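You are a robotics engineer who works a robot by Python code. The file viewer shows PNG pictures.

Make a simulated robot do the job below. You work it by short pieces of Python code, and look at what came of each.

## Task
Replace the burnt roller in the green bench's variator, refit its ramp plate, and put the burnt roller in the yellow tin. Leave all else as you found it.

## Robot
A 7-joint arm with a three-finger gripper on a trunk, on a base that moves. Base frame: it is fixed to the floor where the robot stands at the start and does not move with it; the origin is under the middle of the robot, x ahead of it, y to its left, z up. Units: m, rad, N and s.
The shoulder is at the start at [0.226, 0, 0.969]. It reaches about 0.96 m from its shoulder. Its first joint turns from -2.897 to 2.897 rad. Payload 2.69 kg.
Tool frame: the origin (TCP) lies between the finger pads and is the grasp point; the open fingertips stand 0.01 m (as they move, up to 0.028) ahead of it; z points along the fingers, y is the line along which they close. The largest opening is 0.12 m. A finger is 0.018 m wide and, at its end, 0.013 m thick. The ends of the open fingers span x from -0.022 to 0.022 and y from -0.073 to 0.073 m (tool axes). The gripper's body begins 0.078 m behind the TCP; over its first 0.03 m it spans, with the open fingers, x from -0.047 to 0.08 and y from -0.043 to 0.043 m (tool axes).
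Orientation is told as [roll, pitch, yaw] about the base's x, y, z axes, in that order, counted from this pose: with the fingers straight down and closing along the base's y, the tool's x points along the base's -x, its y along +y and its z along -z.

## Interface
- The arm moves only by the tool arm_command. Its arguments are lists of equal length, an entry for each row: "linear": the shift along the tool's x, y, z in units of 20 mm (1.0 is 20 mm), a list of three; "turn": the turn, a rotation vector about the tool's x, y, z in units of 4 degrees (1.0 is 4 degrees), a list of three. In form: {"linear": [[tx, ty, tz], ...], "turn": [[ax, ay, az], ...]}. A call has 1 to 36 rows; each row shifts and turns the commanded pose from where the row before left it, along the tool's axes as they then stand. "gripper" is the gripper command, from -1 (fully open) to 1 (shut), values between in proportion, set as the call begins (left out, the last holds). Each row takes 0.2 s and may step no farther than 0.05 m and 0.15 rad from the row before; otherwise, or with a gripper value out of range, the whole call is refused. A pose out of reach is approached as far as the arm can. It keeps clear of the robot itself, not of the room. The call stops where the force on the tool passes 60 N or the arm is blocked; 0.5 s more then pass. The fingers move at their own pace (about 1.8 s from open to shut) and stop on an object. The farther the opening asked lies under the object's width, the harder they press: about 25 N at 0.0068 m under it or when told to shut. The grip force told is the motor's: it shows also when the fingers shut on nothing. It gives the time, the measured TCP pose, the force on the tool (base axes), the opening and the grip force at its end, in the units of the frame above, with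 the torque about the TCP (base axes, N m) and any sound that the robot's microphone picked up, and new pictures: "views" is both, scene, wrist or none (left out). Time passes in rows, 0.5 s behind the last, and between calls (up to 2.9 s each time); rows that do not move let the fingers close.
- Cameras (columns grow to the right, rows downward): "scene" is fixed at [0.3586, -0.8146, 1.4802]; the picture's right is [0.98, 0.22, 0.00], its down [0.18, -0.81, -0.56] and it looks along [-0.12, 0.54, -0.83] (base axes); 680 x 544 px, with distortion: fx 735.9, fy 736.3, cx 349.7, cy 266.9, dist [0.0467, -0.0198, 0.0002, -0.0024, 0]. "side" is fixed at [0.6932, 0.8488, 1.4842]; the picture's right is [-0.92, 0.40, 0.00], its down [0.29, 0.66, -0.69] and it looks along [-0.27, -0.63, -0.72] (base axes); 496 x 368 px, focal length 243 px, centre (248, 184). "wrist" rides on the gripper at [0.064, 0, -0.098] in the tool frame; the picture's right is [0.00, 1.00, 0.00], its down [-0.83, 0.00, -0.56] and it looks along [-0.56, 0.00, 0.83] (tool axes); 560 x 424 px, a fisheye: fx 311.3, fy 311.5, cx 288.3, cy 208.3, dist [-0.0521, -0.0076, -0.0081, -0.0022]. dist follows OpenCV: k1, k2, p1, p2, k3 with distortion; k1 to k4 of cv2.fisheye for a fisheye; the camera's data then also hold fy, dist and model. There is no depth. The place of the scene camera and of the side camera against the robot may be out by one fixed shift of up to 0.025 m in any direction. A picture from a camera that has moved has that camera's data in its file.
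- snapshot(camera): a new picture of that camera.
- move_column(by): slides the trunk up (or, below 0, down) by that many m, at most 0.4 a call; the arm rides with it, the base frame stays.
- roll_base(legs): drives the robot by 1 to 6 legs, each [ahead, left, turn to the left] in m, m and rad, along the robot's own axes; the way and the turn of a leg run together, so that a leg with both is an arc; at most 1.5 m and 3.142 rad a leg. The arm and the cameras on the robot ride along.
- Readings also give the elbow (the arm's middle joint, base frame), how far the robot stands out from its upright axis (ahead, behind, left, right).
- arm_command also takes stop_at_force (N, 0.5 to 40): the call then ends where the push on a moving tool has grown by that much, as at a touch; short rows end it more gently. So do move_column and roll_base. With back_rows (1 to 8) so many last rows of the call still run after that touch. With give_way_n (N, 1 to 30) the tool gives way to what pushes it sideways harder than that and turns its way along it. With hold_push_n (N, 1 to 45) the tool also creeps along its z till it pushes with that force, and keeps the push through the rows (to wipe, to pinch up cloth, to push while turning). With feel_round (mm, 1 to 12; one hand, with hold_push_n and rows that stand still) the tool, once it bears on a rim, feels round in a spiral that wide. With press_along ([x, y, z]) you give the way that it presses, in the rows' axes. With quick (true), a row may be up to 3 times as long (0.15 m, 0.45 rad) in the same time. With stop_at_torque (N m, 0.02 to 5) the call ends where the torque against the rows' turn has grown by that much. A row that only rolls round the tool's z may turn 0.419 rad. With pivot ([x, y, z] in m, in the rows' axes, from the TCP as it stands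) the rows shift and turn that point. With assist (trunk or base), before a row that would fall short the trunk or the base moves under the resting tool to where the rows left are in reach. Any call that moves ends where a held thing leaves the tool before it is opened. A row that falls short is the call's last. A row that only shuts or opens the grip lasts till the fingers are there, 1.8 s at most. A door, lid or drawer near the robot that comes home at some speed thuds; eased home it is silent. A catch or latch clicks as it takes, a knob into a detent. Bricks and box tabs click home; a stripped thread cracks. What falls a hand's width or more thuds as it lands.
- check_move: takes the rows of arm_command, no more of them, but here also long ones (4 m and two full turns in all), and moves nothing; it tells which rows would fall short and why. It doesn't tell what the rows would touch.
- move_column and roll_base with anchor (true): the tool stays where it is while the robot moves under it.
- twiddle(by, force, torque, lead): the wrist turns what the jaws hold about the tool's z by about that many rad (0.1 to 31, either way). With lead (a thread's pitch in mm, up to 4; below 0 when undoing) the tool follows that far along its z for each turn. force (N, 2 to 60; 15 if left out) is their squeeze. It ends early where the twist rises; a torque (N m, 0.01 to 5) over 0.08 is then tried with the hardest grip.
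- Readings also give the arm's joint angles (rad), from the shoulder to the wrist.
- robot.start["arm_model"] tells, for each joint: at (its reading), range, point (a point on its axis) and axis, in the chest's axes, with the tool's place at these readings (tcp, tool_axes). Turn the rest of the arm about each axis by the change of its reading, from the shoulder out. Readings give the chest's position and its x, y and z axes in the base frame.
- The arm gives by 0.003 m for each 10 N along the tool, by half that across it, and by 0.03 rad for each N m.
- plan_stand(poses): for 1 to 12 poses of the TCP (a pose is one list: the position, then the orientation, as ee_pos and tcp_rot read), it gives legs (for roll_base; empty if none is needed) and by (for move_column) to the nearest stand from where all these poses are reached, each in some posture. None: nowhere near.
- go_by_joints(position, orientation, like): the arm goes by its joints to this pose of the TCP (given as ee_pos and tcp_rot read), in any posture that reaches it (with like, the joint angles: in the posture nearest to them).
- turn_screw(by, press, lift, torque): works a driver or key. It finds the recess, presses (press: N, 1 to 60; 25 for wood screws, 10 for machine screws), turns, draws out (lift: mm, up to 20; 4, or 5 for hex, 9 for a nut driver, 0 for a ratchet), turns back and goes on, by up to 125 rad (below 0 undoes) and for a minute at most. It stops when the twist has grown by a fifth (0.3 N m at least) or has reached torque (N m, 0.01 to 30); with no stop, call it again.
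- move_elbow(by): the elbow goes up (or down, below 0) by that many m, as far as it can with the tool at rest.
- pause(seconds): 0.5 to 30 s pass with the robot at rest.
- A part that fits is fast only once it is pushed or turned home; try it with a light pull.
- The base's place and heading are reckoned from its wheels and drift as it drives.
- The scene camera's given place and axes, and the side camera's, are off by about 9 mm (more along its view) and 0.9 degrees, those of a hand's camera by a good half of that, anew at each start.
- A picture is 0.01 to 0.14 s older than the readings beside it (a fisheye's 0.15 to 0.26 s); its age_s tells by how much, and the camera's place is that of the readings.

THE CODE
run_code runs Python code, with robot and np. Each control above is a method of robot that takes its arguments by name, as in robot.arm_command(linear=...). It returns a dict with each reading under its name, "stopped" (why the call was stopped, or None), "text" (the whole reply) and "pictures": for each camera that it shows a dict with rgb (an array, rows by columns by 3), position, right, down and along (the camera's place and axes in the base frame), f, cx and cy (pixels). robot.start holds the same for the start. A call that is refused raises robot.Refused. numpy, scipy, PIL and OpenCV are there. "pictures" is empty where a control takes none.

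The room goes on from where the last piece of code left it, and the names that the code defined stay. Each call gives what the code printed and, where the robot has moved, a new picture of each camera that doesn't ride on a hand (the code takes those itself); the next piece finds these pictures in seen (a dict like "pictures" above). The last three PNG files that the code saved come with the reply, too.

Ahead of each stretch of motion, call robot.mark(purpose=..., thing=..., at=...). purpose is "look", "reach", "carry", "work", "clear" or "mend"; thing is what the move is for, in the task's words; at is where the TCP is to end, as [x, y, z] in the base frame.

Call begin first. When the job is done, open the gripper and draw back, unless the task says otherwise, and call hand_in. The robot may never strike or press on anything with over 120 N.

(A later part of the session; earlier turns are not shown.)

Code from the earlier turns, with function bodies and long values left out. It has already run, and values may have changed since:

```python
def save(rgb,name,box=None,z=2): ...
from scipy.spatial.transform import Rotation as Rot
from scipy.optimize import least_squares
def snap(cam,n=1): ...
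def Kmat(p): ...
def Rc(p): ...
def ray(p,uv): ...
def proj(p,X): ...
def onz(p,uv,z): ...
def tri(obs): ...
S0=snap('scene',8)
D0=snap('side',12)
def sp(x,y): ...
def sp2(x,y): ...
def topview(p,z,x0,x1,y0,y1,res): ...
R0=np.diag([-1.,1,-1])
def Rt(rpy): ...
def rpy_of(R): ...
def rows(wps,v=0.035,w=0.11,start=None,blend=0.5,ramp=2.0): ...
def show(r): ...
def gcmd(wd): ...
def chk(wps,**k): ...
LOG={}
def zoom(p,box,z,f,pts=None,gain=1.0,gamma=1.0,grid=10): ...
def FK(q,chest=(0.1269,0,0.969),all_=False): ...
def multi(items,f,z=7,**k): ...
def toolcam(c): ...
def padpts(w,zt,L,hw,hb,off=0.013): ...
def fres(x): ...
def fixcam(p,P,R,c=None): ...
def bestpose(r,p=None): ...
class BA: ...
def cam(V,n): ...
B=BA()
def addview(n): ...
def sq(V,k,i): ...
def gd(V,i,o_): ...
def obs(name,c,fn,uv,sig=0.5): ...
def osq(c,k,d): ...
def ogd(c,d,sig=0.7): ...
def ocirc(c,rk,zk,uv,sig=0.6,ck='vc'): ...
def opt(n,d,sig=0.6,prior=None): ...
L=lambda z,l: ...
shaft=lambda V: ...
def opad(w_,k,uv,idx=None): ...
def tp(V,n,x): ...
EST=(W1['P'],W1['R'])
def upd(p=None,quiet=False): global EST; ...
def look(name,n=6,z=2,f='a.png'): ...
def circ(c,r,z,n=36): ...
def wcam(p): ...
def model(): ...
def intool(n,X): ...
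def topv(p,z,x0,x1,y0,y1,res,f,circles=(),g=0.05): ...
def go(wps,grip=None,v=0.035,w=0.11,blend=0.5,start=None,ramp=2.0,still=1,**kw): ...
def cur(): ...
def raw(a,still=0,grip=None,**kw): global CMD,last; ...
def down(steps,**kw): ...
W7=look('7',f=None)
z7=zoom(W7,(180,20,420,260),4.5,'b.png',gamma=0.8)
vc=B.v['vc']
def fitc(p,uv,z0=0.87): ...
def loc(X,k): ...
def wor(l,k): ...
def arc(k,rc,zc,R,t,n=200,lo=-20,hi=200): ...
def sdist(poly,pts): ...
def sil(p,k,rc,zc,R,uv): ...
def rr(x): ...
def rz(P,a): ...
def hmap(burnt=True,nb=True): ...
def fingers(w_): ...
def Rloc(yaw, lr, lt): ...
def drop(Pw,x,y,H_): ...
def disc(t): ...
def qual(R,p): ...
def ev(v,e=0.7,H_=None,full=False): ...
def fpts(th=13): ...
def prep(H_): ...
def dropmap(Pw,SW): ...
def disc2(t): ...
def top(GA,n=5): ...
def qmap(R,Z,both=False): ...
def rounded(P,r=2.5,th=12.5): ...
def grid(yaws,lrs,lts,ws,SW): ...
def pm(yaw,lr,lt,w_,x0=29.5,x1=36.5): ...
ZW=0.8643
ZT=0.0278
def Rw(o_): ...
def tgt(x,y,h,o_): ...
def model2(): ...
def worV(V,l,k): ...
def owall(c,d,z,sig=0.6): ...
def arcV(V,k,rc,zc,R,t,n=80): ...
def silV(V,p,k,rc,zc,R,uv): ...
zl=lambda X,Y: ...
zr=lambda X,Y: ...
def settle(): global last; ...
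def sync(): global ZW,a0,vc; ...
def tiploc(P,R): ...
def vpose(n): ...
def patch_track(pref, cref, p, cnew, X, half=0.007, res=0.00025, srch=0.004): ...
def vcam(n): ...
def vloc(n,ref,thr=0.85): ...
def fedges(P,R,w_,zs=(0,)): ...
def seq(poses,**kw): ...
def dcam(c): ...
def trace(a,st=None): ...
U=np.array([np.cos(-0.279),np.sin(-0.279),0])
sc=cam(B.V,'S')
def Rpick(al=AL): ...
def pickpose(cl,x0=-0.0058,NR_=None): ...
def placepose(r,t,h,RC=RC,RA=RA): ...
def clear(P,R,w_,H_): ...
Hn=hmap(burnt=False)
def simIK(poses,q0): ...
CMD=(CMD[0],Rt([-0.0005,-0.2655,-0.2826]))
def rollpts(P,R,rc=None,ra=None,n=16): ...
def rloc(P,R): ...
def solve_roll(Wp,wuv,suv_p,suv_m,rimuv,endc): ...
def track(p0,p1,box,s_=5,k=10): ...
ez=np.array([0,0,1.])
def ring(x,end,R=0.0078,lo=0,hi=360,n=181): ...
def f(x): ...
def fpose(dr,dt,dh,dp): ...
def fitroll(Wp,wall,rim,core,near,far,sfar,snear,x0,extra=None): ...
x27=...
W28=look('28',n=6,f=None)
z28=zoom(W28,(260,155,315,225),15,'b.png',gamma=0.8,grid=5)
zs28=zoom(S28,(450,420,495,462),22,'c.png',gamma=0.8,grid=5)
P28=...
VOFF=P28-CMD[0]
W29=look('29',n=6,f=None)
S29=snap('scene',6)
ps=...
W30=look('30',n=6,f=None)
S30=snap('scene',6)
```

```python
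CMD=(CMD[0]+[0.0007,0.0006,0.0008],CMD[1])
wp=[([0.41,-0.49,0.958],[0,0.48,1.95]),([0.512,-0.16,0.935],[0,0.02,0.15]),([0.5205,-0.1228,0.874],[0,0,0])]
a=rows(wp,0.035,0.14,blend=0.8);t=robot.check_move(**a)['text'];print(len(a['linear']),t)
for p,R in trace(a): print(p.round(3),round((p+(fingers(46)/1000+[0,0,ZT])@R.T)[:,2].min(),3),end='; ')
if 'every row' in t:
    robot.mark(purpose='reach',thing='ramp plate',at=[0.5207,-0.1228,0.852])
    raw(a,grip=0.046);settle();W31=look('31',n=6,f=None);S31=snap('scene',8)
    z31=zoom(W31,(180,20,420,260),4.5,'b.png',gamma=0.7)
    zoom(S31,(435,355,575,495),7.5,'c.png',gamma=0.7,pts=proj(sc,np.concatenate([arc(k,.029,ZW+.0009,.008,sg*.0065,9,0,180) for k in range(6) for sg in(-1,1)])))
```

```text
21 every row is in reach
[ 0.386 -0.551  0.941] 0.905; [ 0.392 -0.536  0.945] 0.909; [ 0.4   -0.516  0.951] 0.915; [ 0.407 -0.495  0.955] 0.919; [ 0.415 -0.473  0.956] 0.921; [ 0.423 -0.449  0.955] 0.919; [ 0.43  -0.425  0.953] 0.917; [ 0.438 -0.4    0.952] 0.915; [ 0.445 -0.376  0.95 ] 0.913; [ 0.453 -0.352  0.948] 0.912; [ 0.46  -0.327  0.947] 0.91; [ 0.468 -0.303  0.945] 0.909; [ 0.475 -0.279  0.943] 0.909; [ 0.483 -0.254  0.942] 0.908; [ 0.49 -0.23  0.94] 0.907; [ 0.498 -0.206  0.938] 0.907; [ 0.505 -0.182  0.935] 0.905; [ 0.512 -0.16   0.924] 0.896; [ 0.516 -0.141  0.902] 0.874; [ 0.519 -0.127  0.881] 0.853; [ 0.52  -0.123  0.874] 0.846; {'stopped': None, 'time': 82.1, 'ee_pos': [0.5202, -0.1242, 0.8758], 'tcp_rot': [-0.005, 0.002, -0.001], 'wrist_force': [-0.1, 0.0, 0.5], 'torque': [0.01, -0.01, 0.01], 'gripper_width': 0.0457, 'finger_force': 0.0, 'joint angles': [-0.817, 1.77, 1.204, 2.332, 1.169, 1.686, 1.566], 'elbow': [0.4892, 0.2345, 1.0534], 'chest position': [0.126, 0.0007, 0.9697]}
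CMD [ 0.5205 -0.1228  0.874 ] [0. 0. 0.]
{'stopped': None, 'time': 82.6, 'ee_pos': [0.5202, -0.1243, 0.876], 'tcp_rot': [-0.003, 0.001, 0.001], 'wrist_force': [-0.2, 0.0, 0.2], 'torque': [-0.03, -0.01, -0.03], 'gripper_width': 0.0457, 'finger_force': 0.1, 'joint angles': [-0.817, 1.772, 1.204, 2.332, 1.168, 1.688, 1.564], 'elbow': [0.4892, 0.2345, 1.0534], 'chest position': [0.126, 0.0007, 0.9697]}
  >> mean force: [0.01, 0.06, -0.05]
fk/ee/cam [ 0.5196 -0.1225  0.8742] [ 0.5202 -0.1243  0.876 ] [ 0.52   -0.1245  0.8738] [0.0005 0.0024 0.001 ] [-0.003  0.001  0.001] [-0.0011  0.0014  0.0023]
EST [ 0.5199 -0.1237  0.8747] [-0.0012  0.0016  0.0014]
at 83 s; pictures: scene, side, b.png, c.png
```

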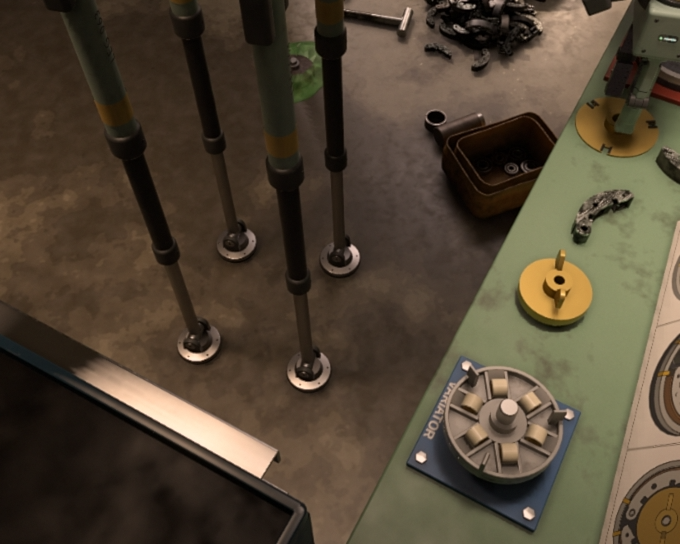

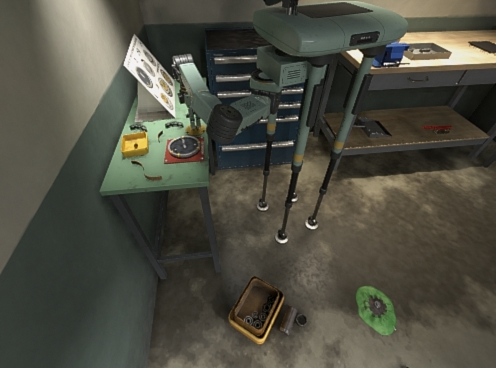

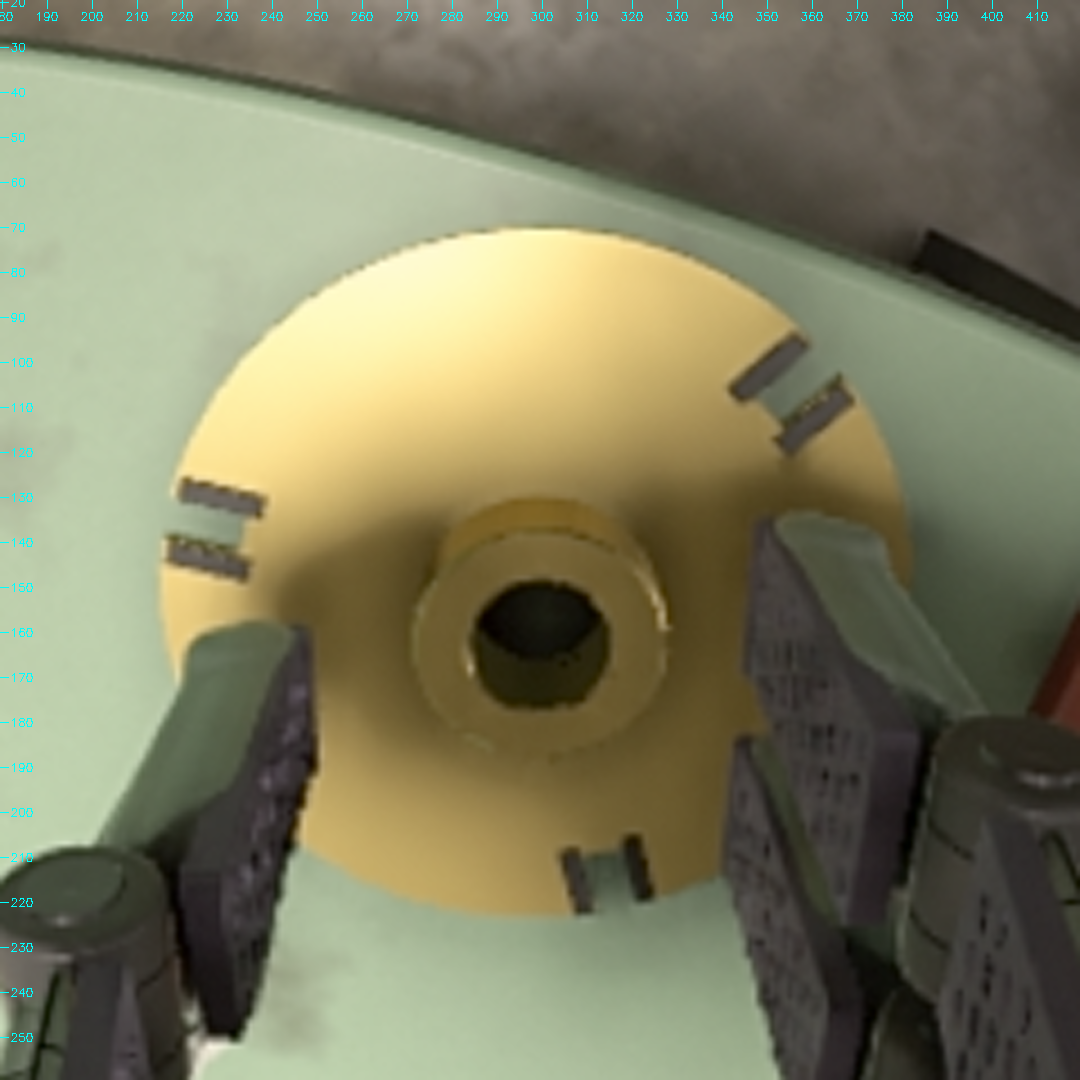

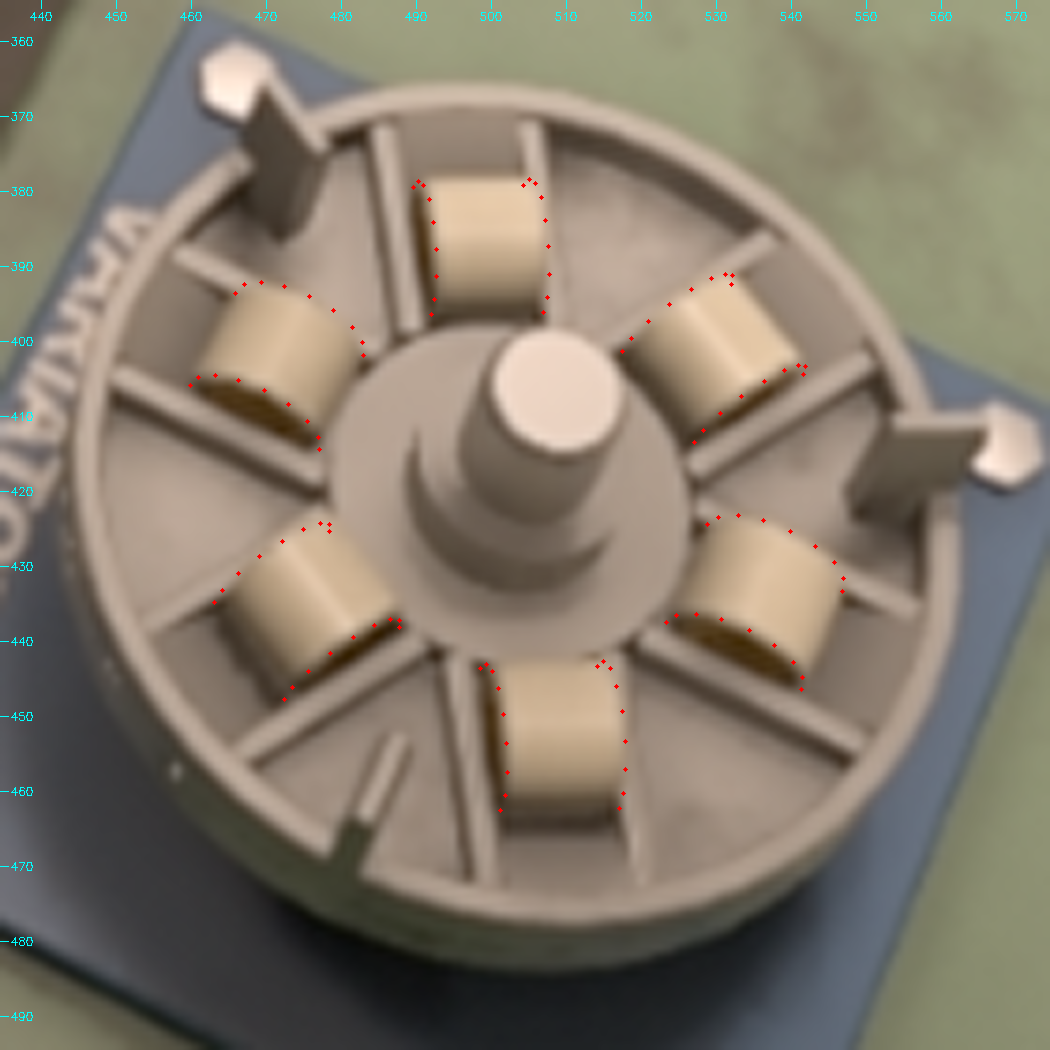

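```python
tc=toolcam(B.v['wc']);d=ray(tc,[z7(533,737)])[0];HT=tc['position']+d*(0.0168-tc['position'][2])/d[2];print('hub top in tool at release',HT)
hub=onz(wcam(W31),[z31(541,643)],0.8345)[0];want=hub-R0@HT;print(hub,want)
dl=want-EST[0];dl[2]=0.852-EST[0][2];print(dl)
if np.abs(dl[:2]).max()<0.004:
    P0=CMD[0].copy()
    seq([(P0+dl*[min(1,2*f),min(1,2*f),f],CMD[1]) for f in(.15,.36,.57,.76,.9,1)],stop_at_force=4)
    raw(dict(linear=[],turn=[]),still=1,grip=0.0);settle()
    W32=look('32',n=6,f=None)
    for bx in((200,135,232,168),(343,98,382,137),(298,224,328,247),(277,162,320,203)): print(track(W7,W32,bx))
    z32=zoom(W32,(180,20,420,260),4.5,'b.png',gamma=0.7)
```

```text
hub top in tool at release [0.0016 0.0003 0.0168]
[ 0.5186 -0.122   0.8345] [ 0.5202 -0.1223  0.8513]
[ 0.0003  0.0014 -0.0227]
{'stopped': None, 'time': 84.2, 'ee_pos': [0.5196, -0.1209, 0.8517], 'tcp_rot': [-0.003, 0.002, 0.001], 'wrist_force': [-0.2, 0.8, 0.6], 'torque': [0.01, -0.01, -0.01], 'gripper_width': 0.0457, 'finger_force': 0.1, 'joint angles': [-0.824, 1.742, 1.258, 2.358, 1.225, 1.662, 1.562], 'elbow': [0.4888, 0.2366, 1.0438], 'chest position': [0.126, 0.0007, 0.9697]}
CMD [ 0.5208 -0.1214  0.8513] [0. 0. 0.]
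{'stopped': None, 'time': 85.2, 'ee_pos': [0.5196, -0.1209, 0.8517], 'tcp_rot': [-0.003, 0.002, 0.001], 'wrist_force': [-0.1, -1.1, 0.0], 'torque': [0.06, 0.0, -0.01], 'gripper_width': 0.0279, 'finger_force': 24.5, 'joint angles': [-0.824, 1.742, 1.258, 2.358, 1.225, 1.662, 1.562], 'elbow': [0.4888, 0.2366, 1.0438], 'chest position': [0.126, 0.0007, 0.9697]}
  >> mean force: [0.17, -0.16, -0.06]
CMD [ 0.5208 -0.1214  0.8513] [0. 0. 0.]
{'stopped': None, 'time': 85.7, 'ee_pos': [0.5196, -0.1209, 0.8517], 'tcp_rot': [-0.003, 0.002, 0.001], 'wrist_force': [-0.2, 0.3, 0.0], 'torque': [0.02, -0.01, -0.01], 'gripper_width': 0.0279, 'finger_force': 25.1, 'joint angles': [-0.824, 1.742, 1.258, 2.358, 1.225, 1.662, 1.562], 'elbow': [0.4888, 0.2366, 1.0438], 'chest position': [0.126, 0.0007, 0.9697]}
  >> mean force: [-0.01, -0.23, 0.66]
fk/ee/cam [ 0.5205 -0.1211  0.8517] [ 0.5196 -0.1209  0.8517] [ 0.5208 -0.1229  0.8503] [-0.0021  0.0026  0.0019] [-0.003  0.002  0.001] [-0.0014  0.0046  0.0005]
EST [ 0.5203 -0.1216  0.8512] [-0.0022  0.0031  0.0012]
(array([ 0.3, -0.8]), np.float32(0.98371446))
(array([-0.2, -0.4]), np.float32(0.9891155))
(array([-0.1, -0.9]), np.float32(0.99068934))
(array([ 0.2, -1. ]), np.float32(0.98327786))
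at 86 s; pictures: scene, side, b.png
```

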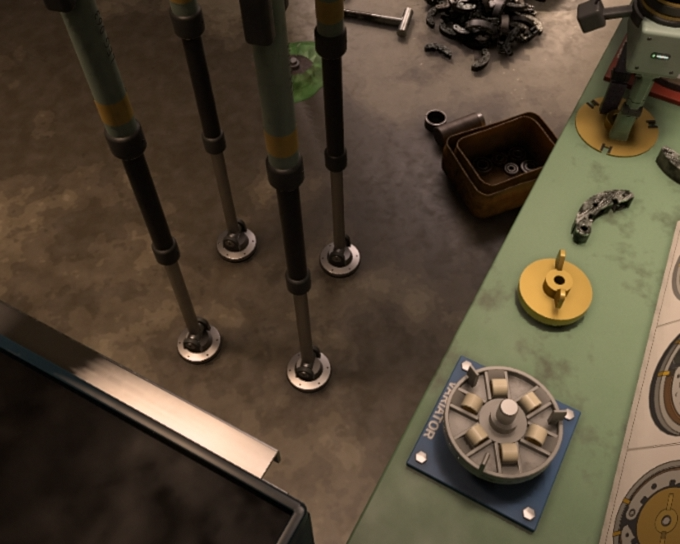

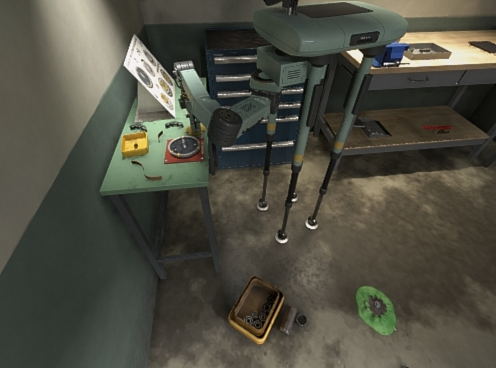

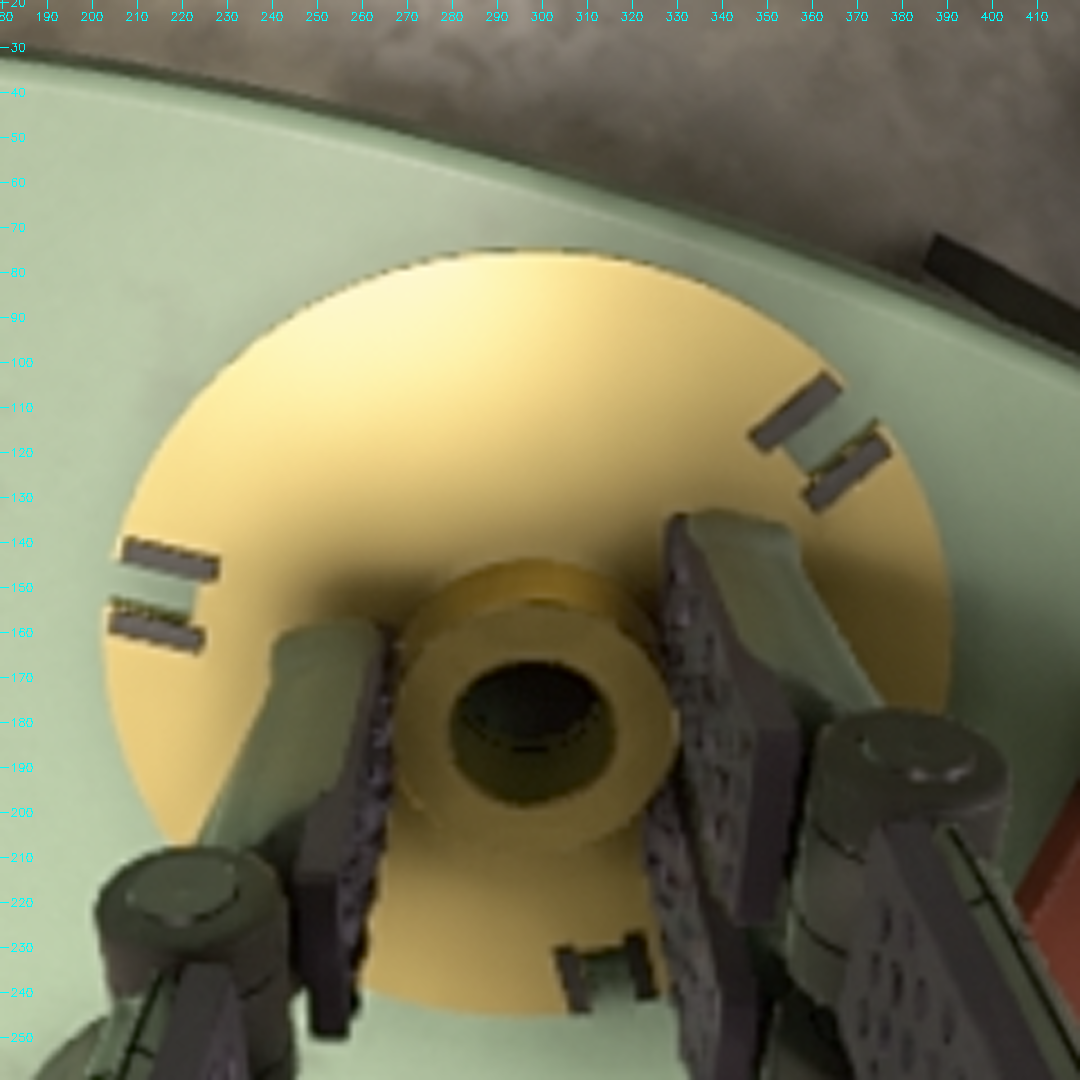

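```python
P4,R4=vpose('4');print(P4,rpy_of(R4))
robot.mark(purpose='carry',thing='ramp plate',at=[float(P4[0]),float(P4[1]),0.908])
og=[0.0,-0.002,-0.001]
wp=[(CMD[0]+[0,0,0.06],None),([0.50,-0.21,0.945],og),([0.428,-0.517,0.952],og),([P4[0],P4[1],0.933],og)]
a=rows(wp,0.035,0.14,blend=0.5,ramp=2.5);t=robot.check_move(**a)['text'];print(len(a['linear']),t)
for p,R in trace(a): print(p.round(3),end='; ')
raw(a);settle();W33=look('33',n=8,f=None)
def vloc2(n,ref='4'):
    p=LOG[n];V=B.v;X=np.array([sq(V,'bolt',0),sq(V,'bolt',1),sq(V,'base',0),sq(V,'base',1)]+[sq(V,'base',0)*f+sq(V,'base',1)*(1-f)+U*0.007 for f in(.33,.5,.67)])
    P,R=p['P'],p['R']
    for it in range(2):
        m=[a for a in patch_track(LOG[ref],vcam(ref),p,fixcam(p,P,R,V['wc']),X,half=0.006) if a[2]>0.8]
        X_=np.array([a[0] for a in m]);Uv=np.array([a[1] for a in m])
        ps=lambda c:(p['P']+c[:3],Rot.from_rotvec(c[3:]).as_matrix()@p['R'])
        o=least_squares(lambda c:np.r_[(proj(fixcam(p,*ps(c),V['wc']),X_)-Uv).ravel()/0.25,c[:3]/0.0015,c[3:]/0.0012],np.zeros(6),x_scale=0.001,loss='soft_l1');P,R=ps(o.x)
    p['V']=(P,R);hb=np.array([0.0013,0.0004,0.032]);e=(P+R@hb)-np.r_[vc,ZW+0.0092];print('n',len(m),'rms',o.fun[:-6].std()*.25,'hole-shaft mm',(e*1000).round(2),'rpy',rpy_of(R));return e
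e=vloc2('33')
for bx in((200,135,232,168),(343,98,382,137),(298,224,328,247)): print(track(W32,W33,bx))
zoom(W33,(180,20,420,260),4.5,'b.png',gamma=0.8)
zoom(W33['S'],(420,330,600,500),6,'c.png',gamma=0.6)
```

```text
[ 0.4229 -0.5394  0.9072] [-0.0059 -0.0034 -0.0007]
17 every row is in reach
[ 0.521 -0.121  0.858]; [ 0.521 -0.122  0.879]; [ 0.519 -0.129  0.908]; [ 0.513 -0.155  0.924]; [ 0.506 -0.186  0.936]; [ 0.498 -0.218  0.944]; [ 0.49  -0.251  0.946]; [ 0.482 -0.285  0.947]; [ 0.475 -0.318  0.947]; [ 0.467 -0.352  0.948]; [ 0.459 -0.385  0.949]; [ 0.451 -0.419  0.95 ]; [ 0.443 -0.452  0.951]; [ 0.435 -0.486  0.951]; [ 0.428 -0.517  0.947]; [ 0.424 -0.534  0.937]; [ 0.423 -0.539  0.933]; {'stopped': None, 'time': 89.6, 'ee_pos': [0.4221, -0.5397, 0.9327], 'tcp_rot': [-0.003, 0.001, 0.001], 'wrist_force': [-0.5, -0.1, -1.5], 'torque': [-0.02, 0.01, -0.02], 'gripper_width': 0.0279, 'finger_force': 24.8, 'joint angles': [0.504, 1.944, 1.497, 1.342, 1.218, 1.717, 1.253], 'elbow': [0.5034, -0.1915, 1.1038], 'chest position': [0.1261, 0.0006, 0.9696]}
CMD [ 0.4229 -0.5394  0.933 ] [-0.    -0.002 -0.001]
{'stopped': None, 'time': 90.1, 'ee_pos': [0.4222, -0.5395, 0.933], 'tcp_rot': [-0.003, 0.002, 0.001], 'wrist_force': [-0.1, -0.5, -2.0], 'torque': [0.0, 0.0, -0.02], 'gripper_width': 0.0279, 'finger_force': 24.8, 'joint angles': [0.503, 1.944, 1.497, 1.342, 1.218, 1.717, 1.253], 'elbow': [0.502, -0.1947, 1.1058], 'chest position': [0.126, 0.0006, 0.9696]}
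  >> mean force: [-0.22, 0.08, -1.65]
fk/ee/cam [ 0.4229 -0.539   0.9337] [ 0.4222 -0.5395  0.933 ] [ 0.4242 -0.5406  0.9335] [-0.003   0.0033  0.0025] [-0.003  0.002  0.001] [ 0.0003  0.0026 -0.0003]
EST [ 0.4231 -0.5397  0.9334] [-0.0019  0.0026  0.0011]
n 7 rms 0.04043451650895427 hole-shaft mm [ 0.7  -0.17 26.55] rpy [-0.0019  0.0026  0.0013]
(array([0., 0.]), np.float32(0.9128919))
(array([0.1, 0.1]), np.float32(0.8170439))
(array([-0.2,  0.3]), np.float32(0.64649713))
at 90 s; pictures: scene, side, b.png, c.png
```

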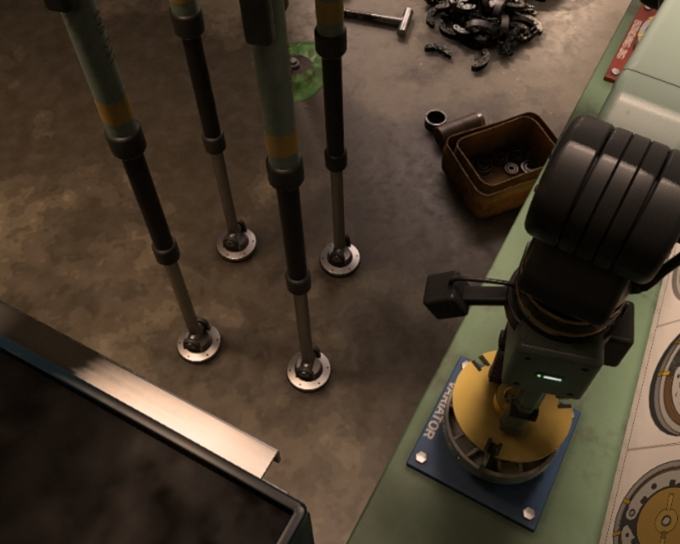

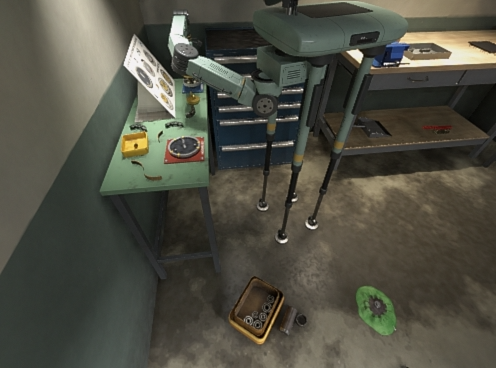

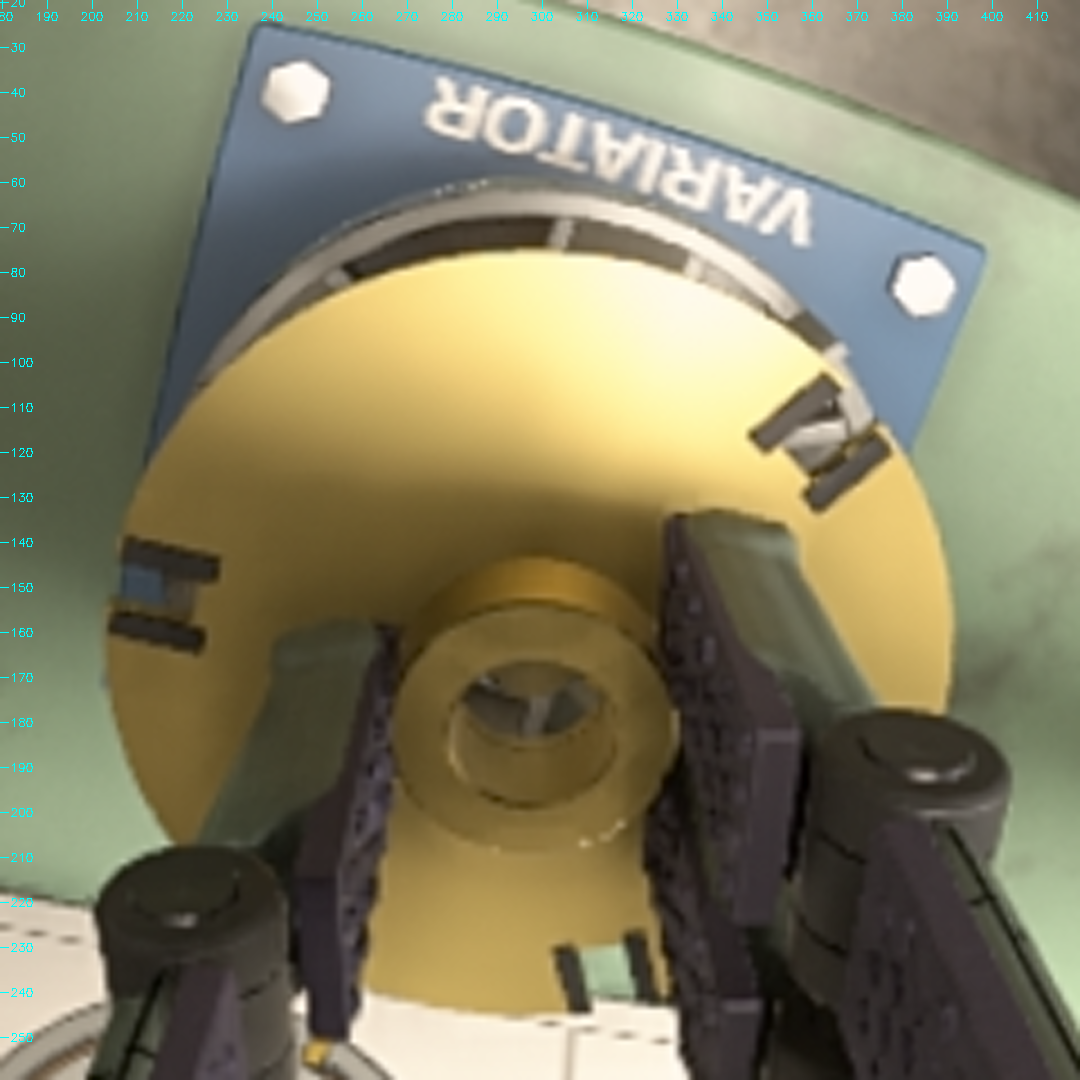

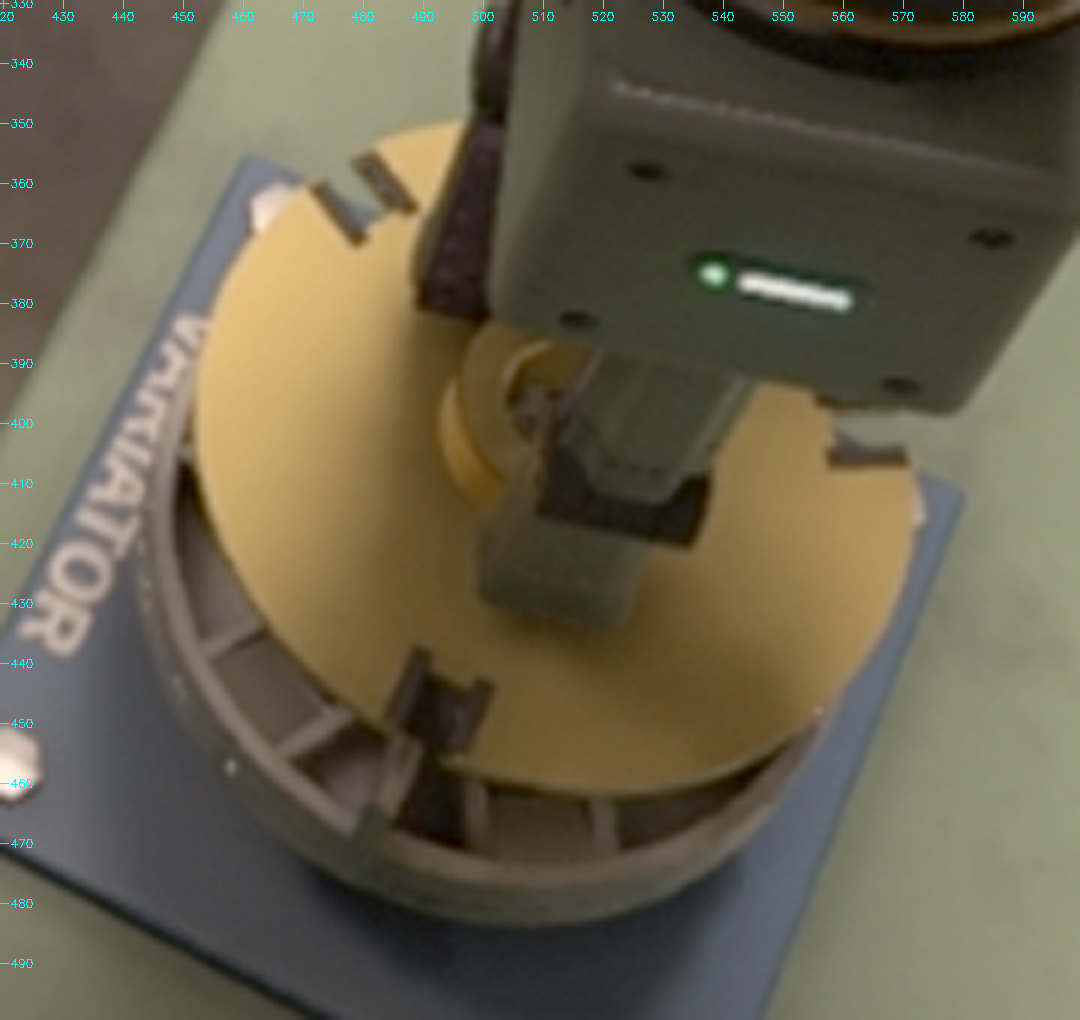

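```python
P0=CMD[0].copy();cor=np.array([-0.0007,0.0002,0])
hs=(1.5,3.5,5.2,6.6,8,9.6,11.6,13.8,15.8,17.4,19,20.8,22.6,24.2,25.5,26.6,27.6,28.6,29.6)
seq([(P0+cor*min(1,h/3.5)-ez*h/1000,CMD[1]) for h in hs],stop_at_force=6);settle()
W34=look('34',n=8,f=None);e=vloc2('34')
zoom(W34,(180,20,420,260),4.5,'b.png',gamma=0.8)
zoom(W34['S'],(420,350,590,500),6,'c.png',gamma=0.6)
```

```text
{'stopped': "stopped in row 19: the force on the tool changed by as much as was asked; the commanded pose now lies on the row's line, as far along as the tool got", 'time': 94.3, 'ee_pos': [0.4228, -0.5394, 0.9088], 'tcp_rot': [-0.003, 0.001, 0.001], 'wrist_force': [0.4, -0.8, 1.4], 'torque': [-0.02, 0.04, -0.03], 'gripper_width': 0.0279, 'finger_force': 24.7, 'joint angles': [0.49, 1.913, 1.517, 1.384, 1.241, 1.679, 1.236], 'elbow': [0.5078, -0.1906, 1.0909], 'chest position': [0.126, 0.0007, 0.9695]}
fk/ee/cam [ 0.423  -0.5384  0.9083] [ 0.4228 -0.5394  0.9088] [ 0.4233 -0.5402  0.9071] [-0.0033  0.0028  0.0034] [-0.003  0.001  0.001] [0.0007 0.0013 0.0019]
EST [ 0.423  -0.5393  0.9081] [-0.0019  0.0017  0.0021]
CMD [ 0.423  -0.5393  0.9081] [-0.0019  0.0017  0.0021]
{'stopped': None, 'time': 94.8, 'ee_pos': [0.4228, -0.5394, 0.9088], 'tcp_rot': [-0.003, 0.001, 0.001], 'wrist_force': [0.2, -0.5, 0.1], 'torque': [-0.01, -0.05, 0.03], 'gripper_width': 0.0279, 'finger_force': 26.0, 'joint angles': [0.49, 1.913, 1.517, 1.384, 1.241, 1.679, 1.236], 'elbow': [0.5078, -0.1906, 1.0909], 'chest position': [0.126, 0.0007, 0.9696]}
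  >> mean force: [0.12, -0.1, 0.42]
fk/ee/cam [ 0.423  -0.5384  0.9084] [ 0.4228 -0.5394  0.9088] [ 0.4233 -0.5402  0.9071] [-0.0033  0.0028  0.0034] [-0.003  0.001  0.001] [0.0007 0.0013 0.002 ]
EST [ 0.423  -0.5393  0.9081] [-0.0019  0.0017  0.0021]
n 7 rms 0.022035972538488838 hole-shaft mm [0.14 0.31 1.12] rpy [-0.0018  0.0017  0.0021]
at 95 s; pictures: scene, side, b.png, c.png
```

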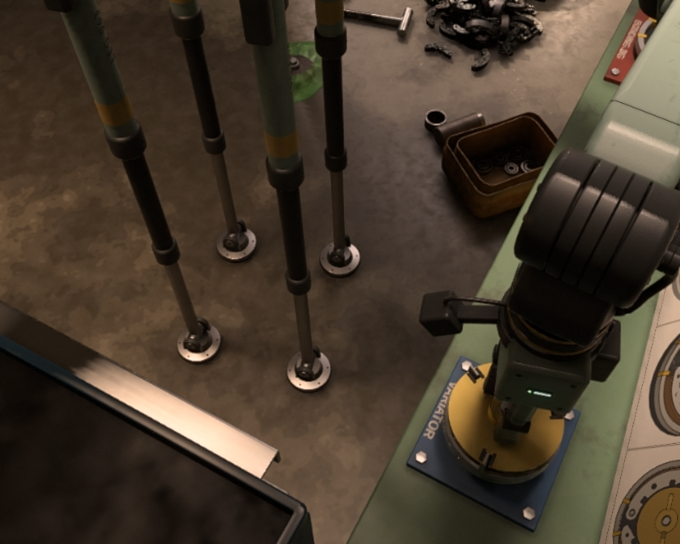

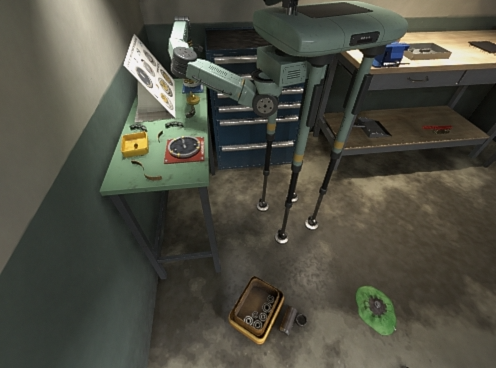

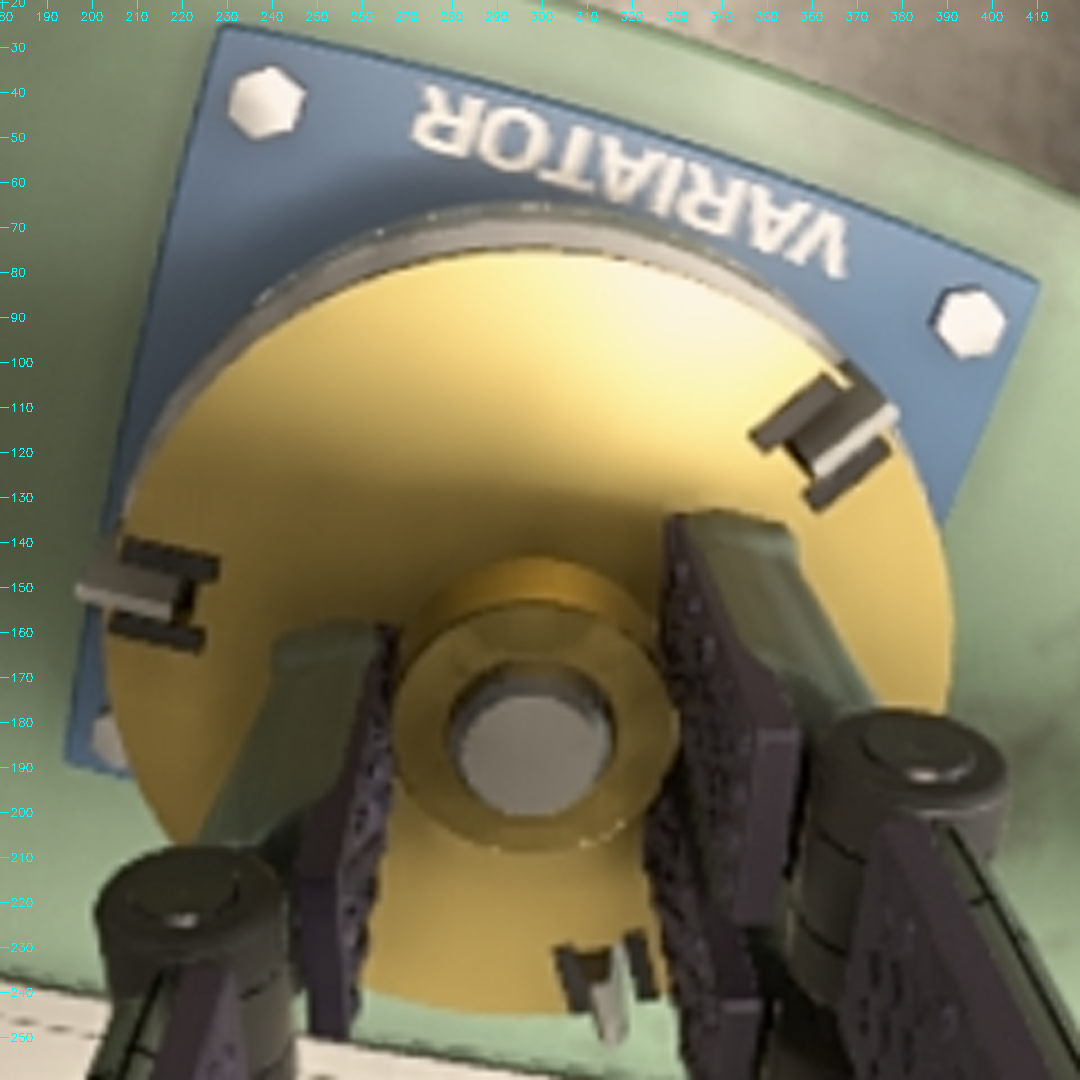

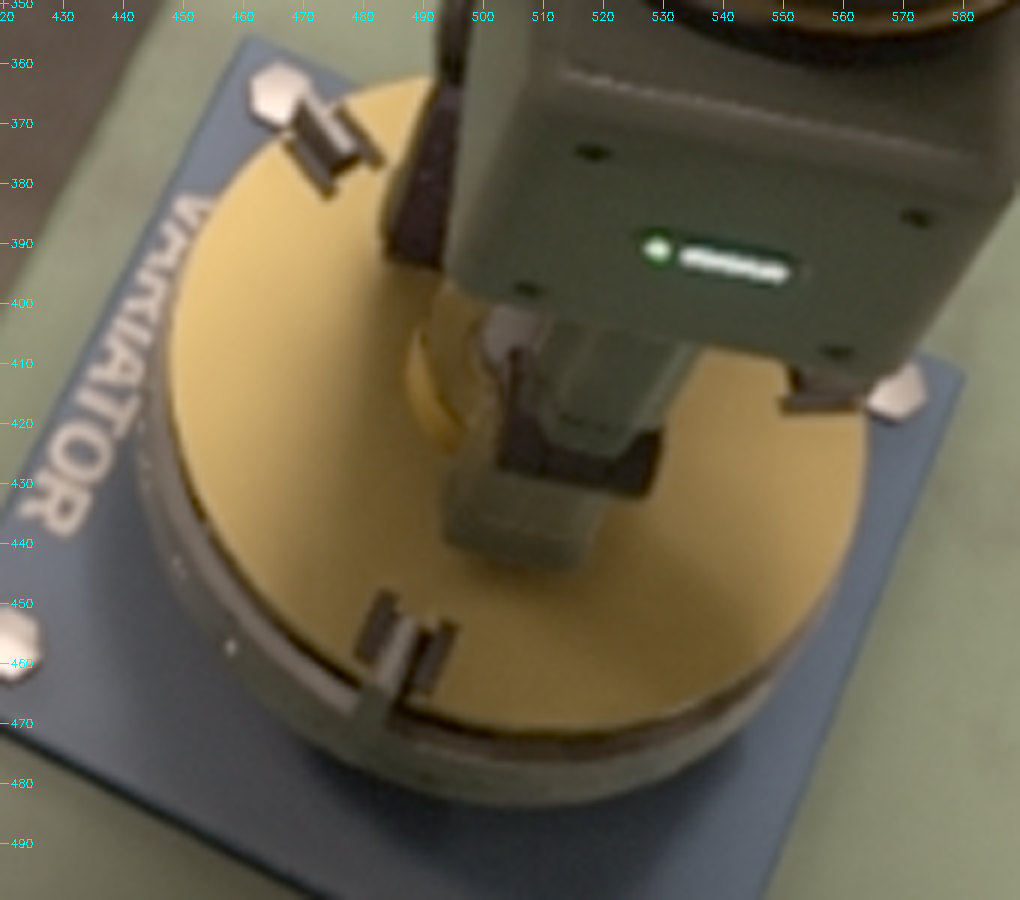

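```python
end=[0.32,-0.46,1.03]
robot.mark(purpose='clear',thing='ramp plate',at=end)
b=rows([(CMD[0]+[0,0,0.05],None),(end,[0,0,0])],0.03)
raw(dict(linear=[[0,0,0]]+b['linear'],turn=[[0,0,0]]+b['turn']),grip=0.046) if False else None
b1=rows([(CMD[0]+[0,0,0.03],None)],0.015,ramp=1)
raw(dict(linear=[[0,0,0]]+b1['linear'],turn=[[0,0,0]]+b1['turn']),grip=0.044)
go([(end,[0,0,0])],grip=0.12,v=0.03,still=0);settle()
SE=snap('scene',8);DE_=snap('side',10)
multi([(S0,(435,350,585,495)),(SE,(435,350,585,495))],'a.png',z=4.5,gamma=0.8)
multi([(D0,(95,30,215,200)),(DE_,(95,30,215,200))],'b.png',z=5.5,gamma=0.9)
for nm,bx in dict(plate=(470,440,540,475),hub=(486,415,526,434),nut=(517,250,595,328),shoe=(570,186,636,244)).items(): print(nm,track(S0,SE,bx))
for nm,bx in dict(tin=(120,150,150,159),lin1=(129,158,146,171),lin2=(142,171,164,182),lin3=(155,128,165,144),shoe2=(163,119,185,130),shoe3=(128,121,148,131),poster=(135,60,170,100)).items(): print(nm,track(D0,DE_,bx,3))
```

```text
{'stopped': None, 'time': 96.6, 'ee_pos': [0.4219, -0.5388, 0.9381], 'tcp_rot': [-0.005, 0.001, 0.001], 'wrist_force': [-0.2, -0.2, 0.0], 'torque': [0.01, 0.03, -0.01], 'gripper_width': 0.0434, 'finger_force': 0.0, 'joint angles': [0.504, 1.95, 1.491, 1.34, 1.215, 1.724, 1.253], 'elbow': [0.4989, -0.194, 1.1044], 'chest position': [0.126, 0.0007, 0.9696]}
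CMD [ 0.423  -0.5393  0.9381] [-0.0019  0.0017  0.0021]
8 rows
{'stopped': None, 'time': 98.6, 'ee_pos': [0.3178, -0.4588, 1.0291], 'tcp_rot': [-0.005, -0.001, -0.007], 'wrist_force': [-0.6, -0.1, -0.1], 'torque': [-0.03, 0.0, 0.02], 'gripper_width': 0.1198, 'finger_force': 0.0, 'joint angles': [0.442, 2.065, 1.243, 1.599, 1.051, 1.843, 0.951], 'elbow': [0.4942, -0.1656, 1.1491], 'chest position': [0.1264, -0.0006, 0.9702]}
CMD [ 0.32 -0.46  1.03] [-0.  0. -0.]
{'stopped': None, 'time': 99.1, 'ee_pos': [0.318, -0.459, 1.0289], 'tcp_rot': [-0.003, 0.001, -0.007], 'wrist_force': [0.8, 0.5, 0.3], 'torque': [0.0, 0.0, -0.01], 'gripper_width': 0.1198, 'finger_force': 0.0, 'joint angles': [0.443, 2.063, 1.244, 1.597, 1.049, 1.845, 0.953], 'elbow': [0.4942, -0.1656, 1.1491], 'chest position': [0.1264, -0.0007, 0.9702]}
  >> mean force: [0.07, 0.22, -0.26]
plate (array([-0.4, -0.4]), np.float32(0.99364656))
hub (array([-0.2, -0.3]), np.float32(0.9921113))
nut (array([0. , 0.1]), np.float32(0.9621873))
shoe (array([0., 0.]), np.float32(0.8496017))
tin (array([0., 0.]), np.float32(0.9974802))
lin1 (array([0., 0.]), np.float32(0.99950206))
lin2 (array([0., 0.]), np.float32(0.9997758))
lin3 (array([0., 0.]), np.float32(0.9998681))
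shoe2 (array([0., 0.]), np.float32(0.9795352))
shoe3 (array([0., 0.]), np.float32(0.99134177))
poster (array([0., 0.]), np.float32(0.9995467))
at 99 s; pictures: scene, side, a.png, b.png
```

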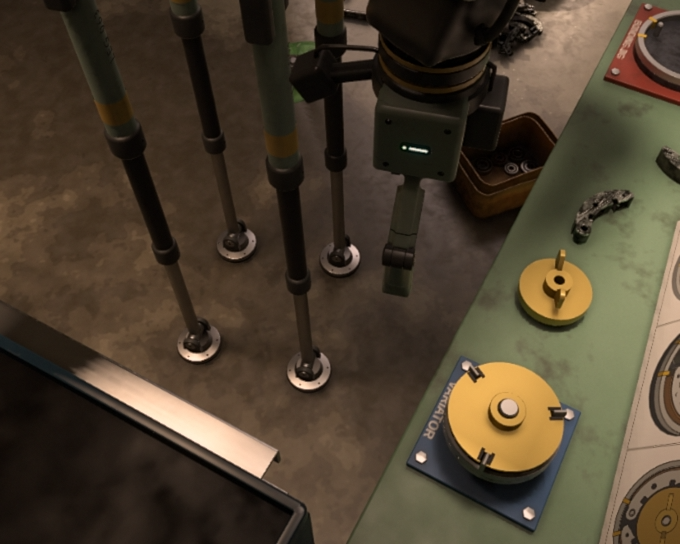

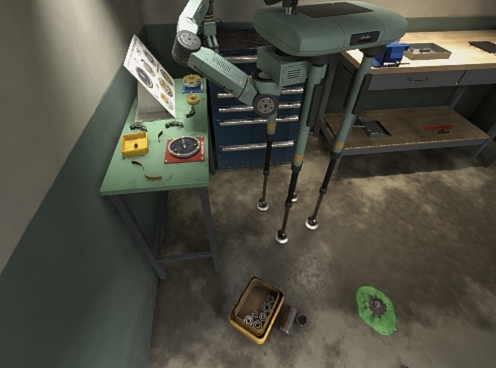

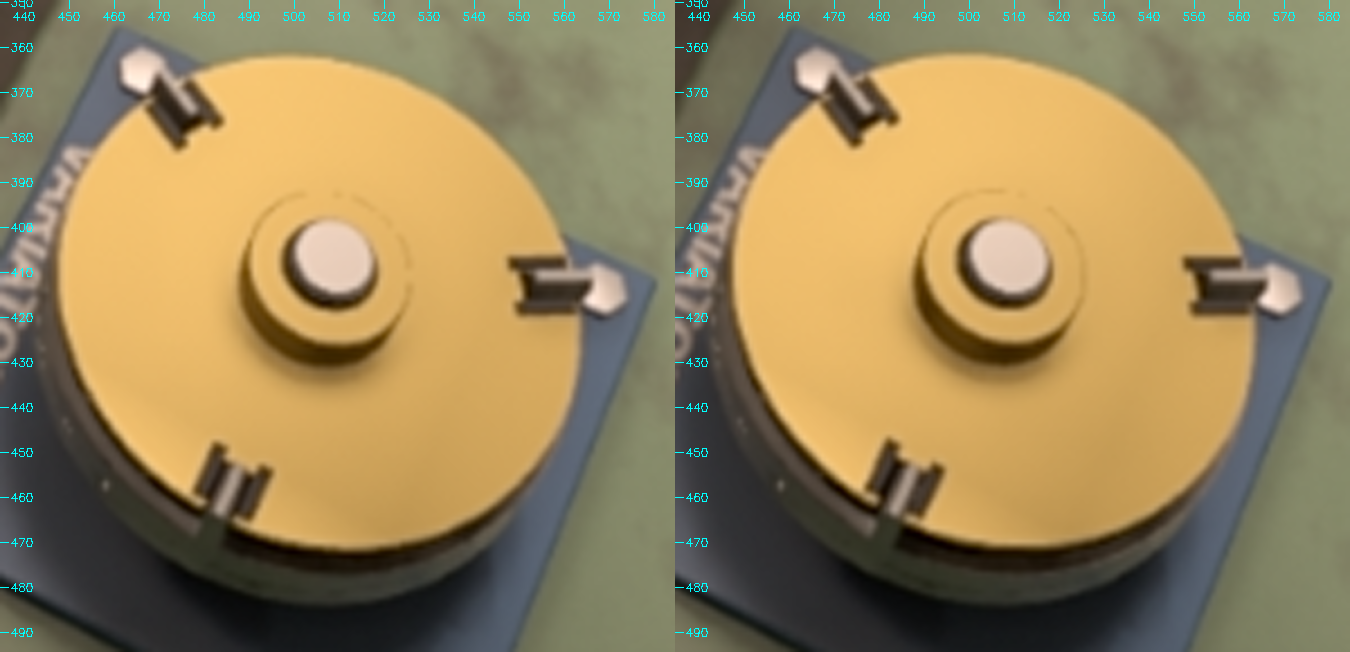

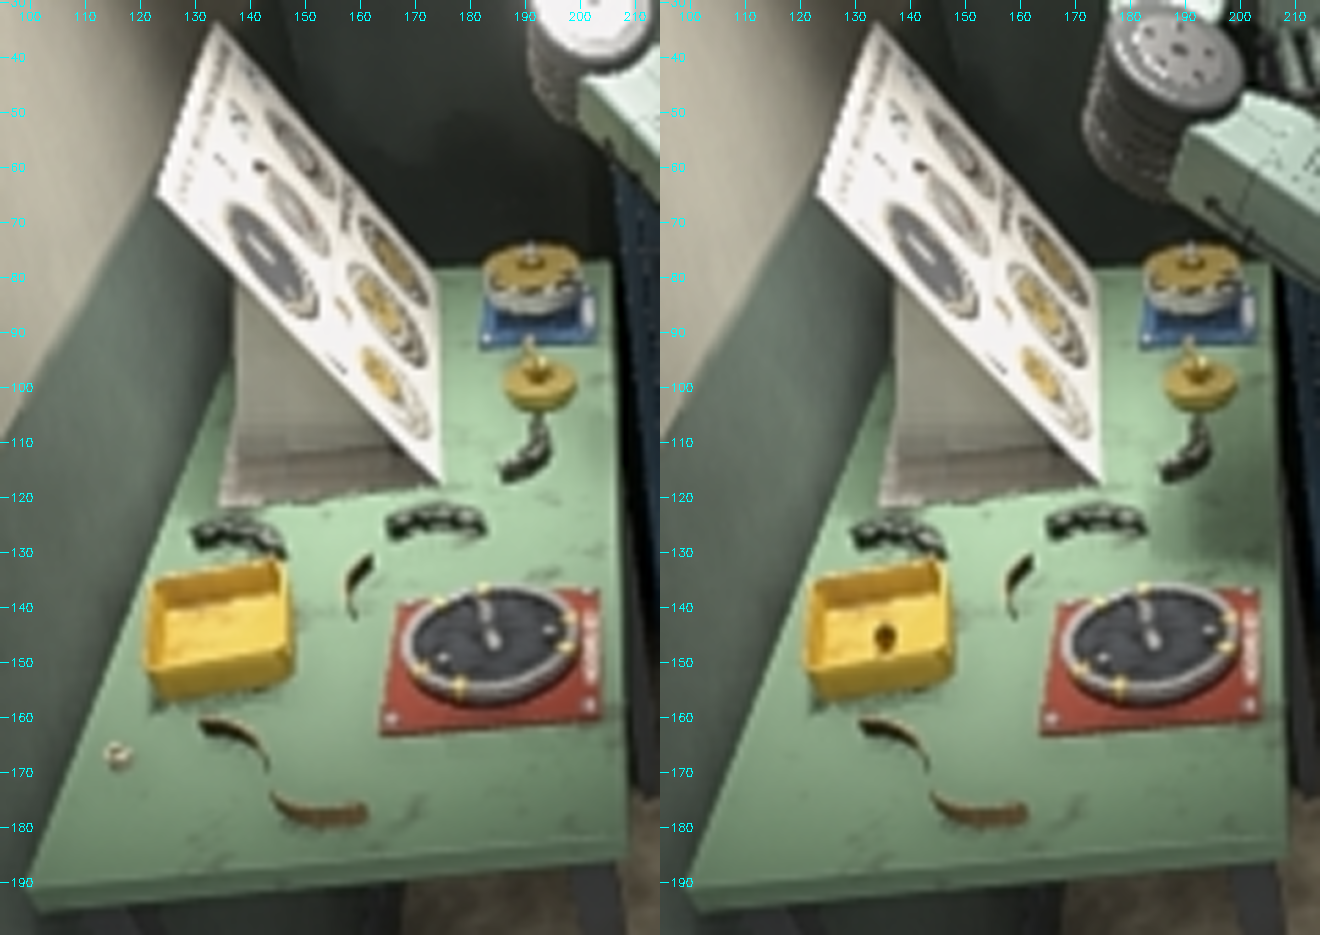

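Request:
hand_in()

```text
Handed in.
```

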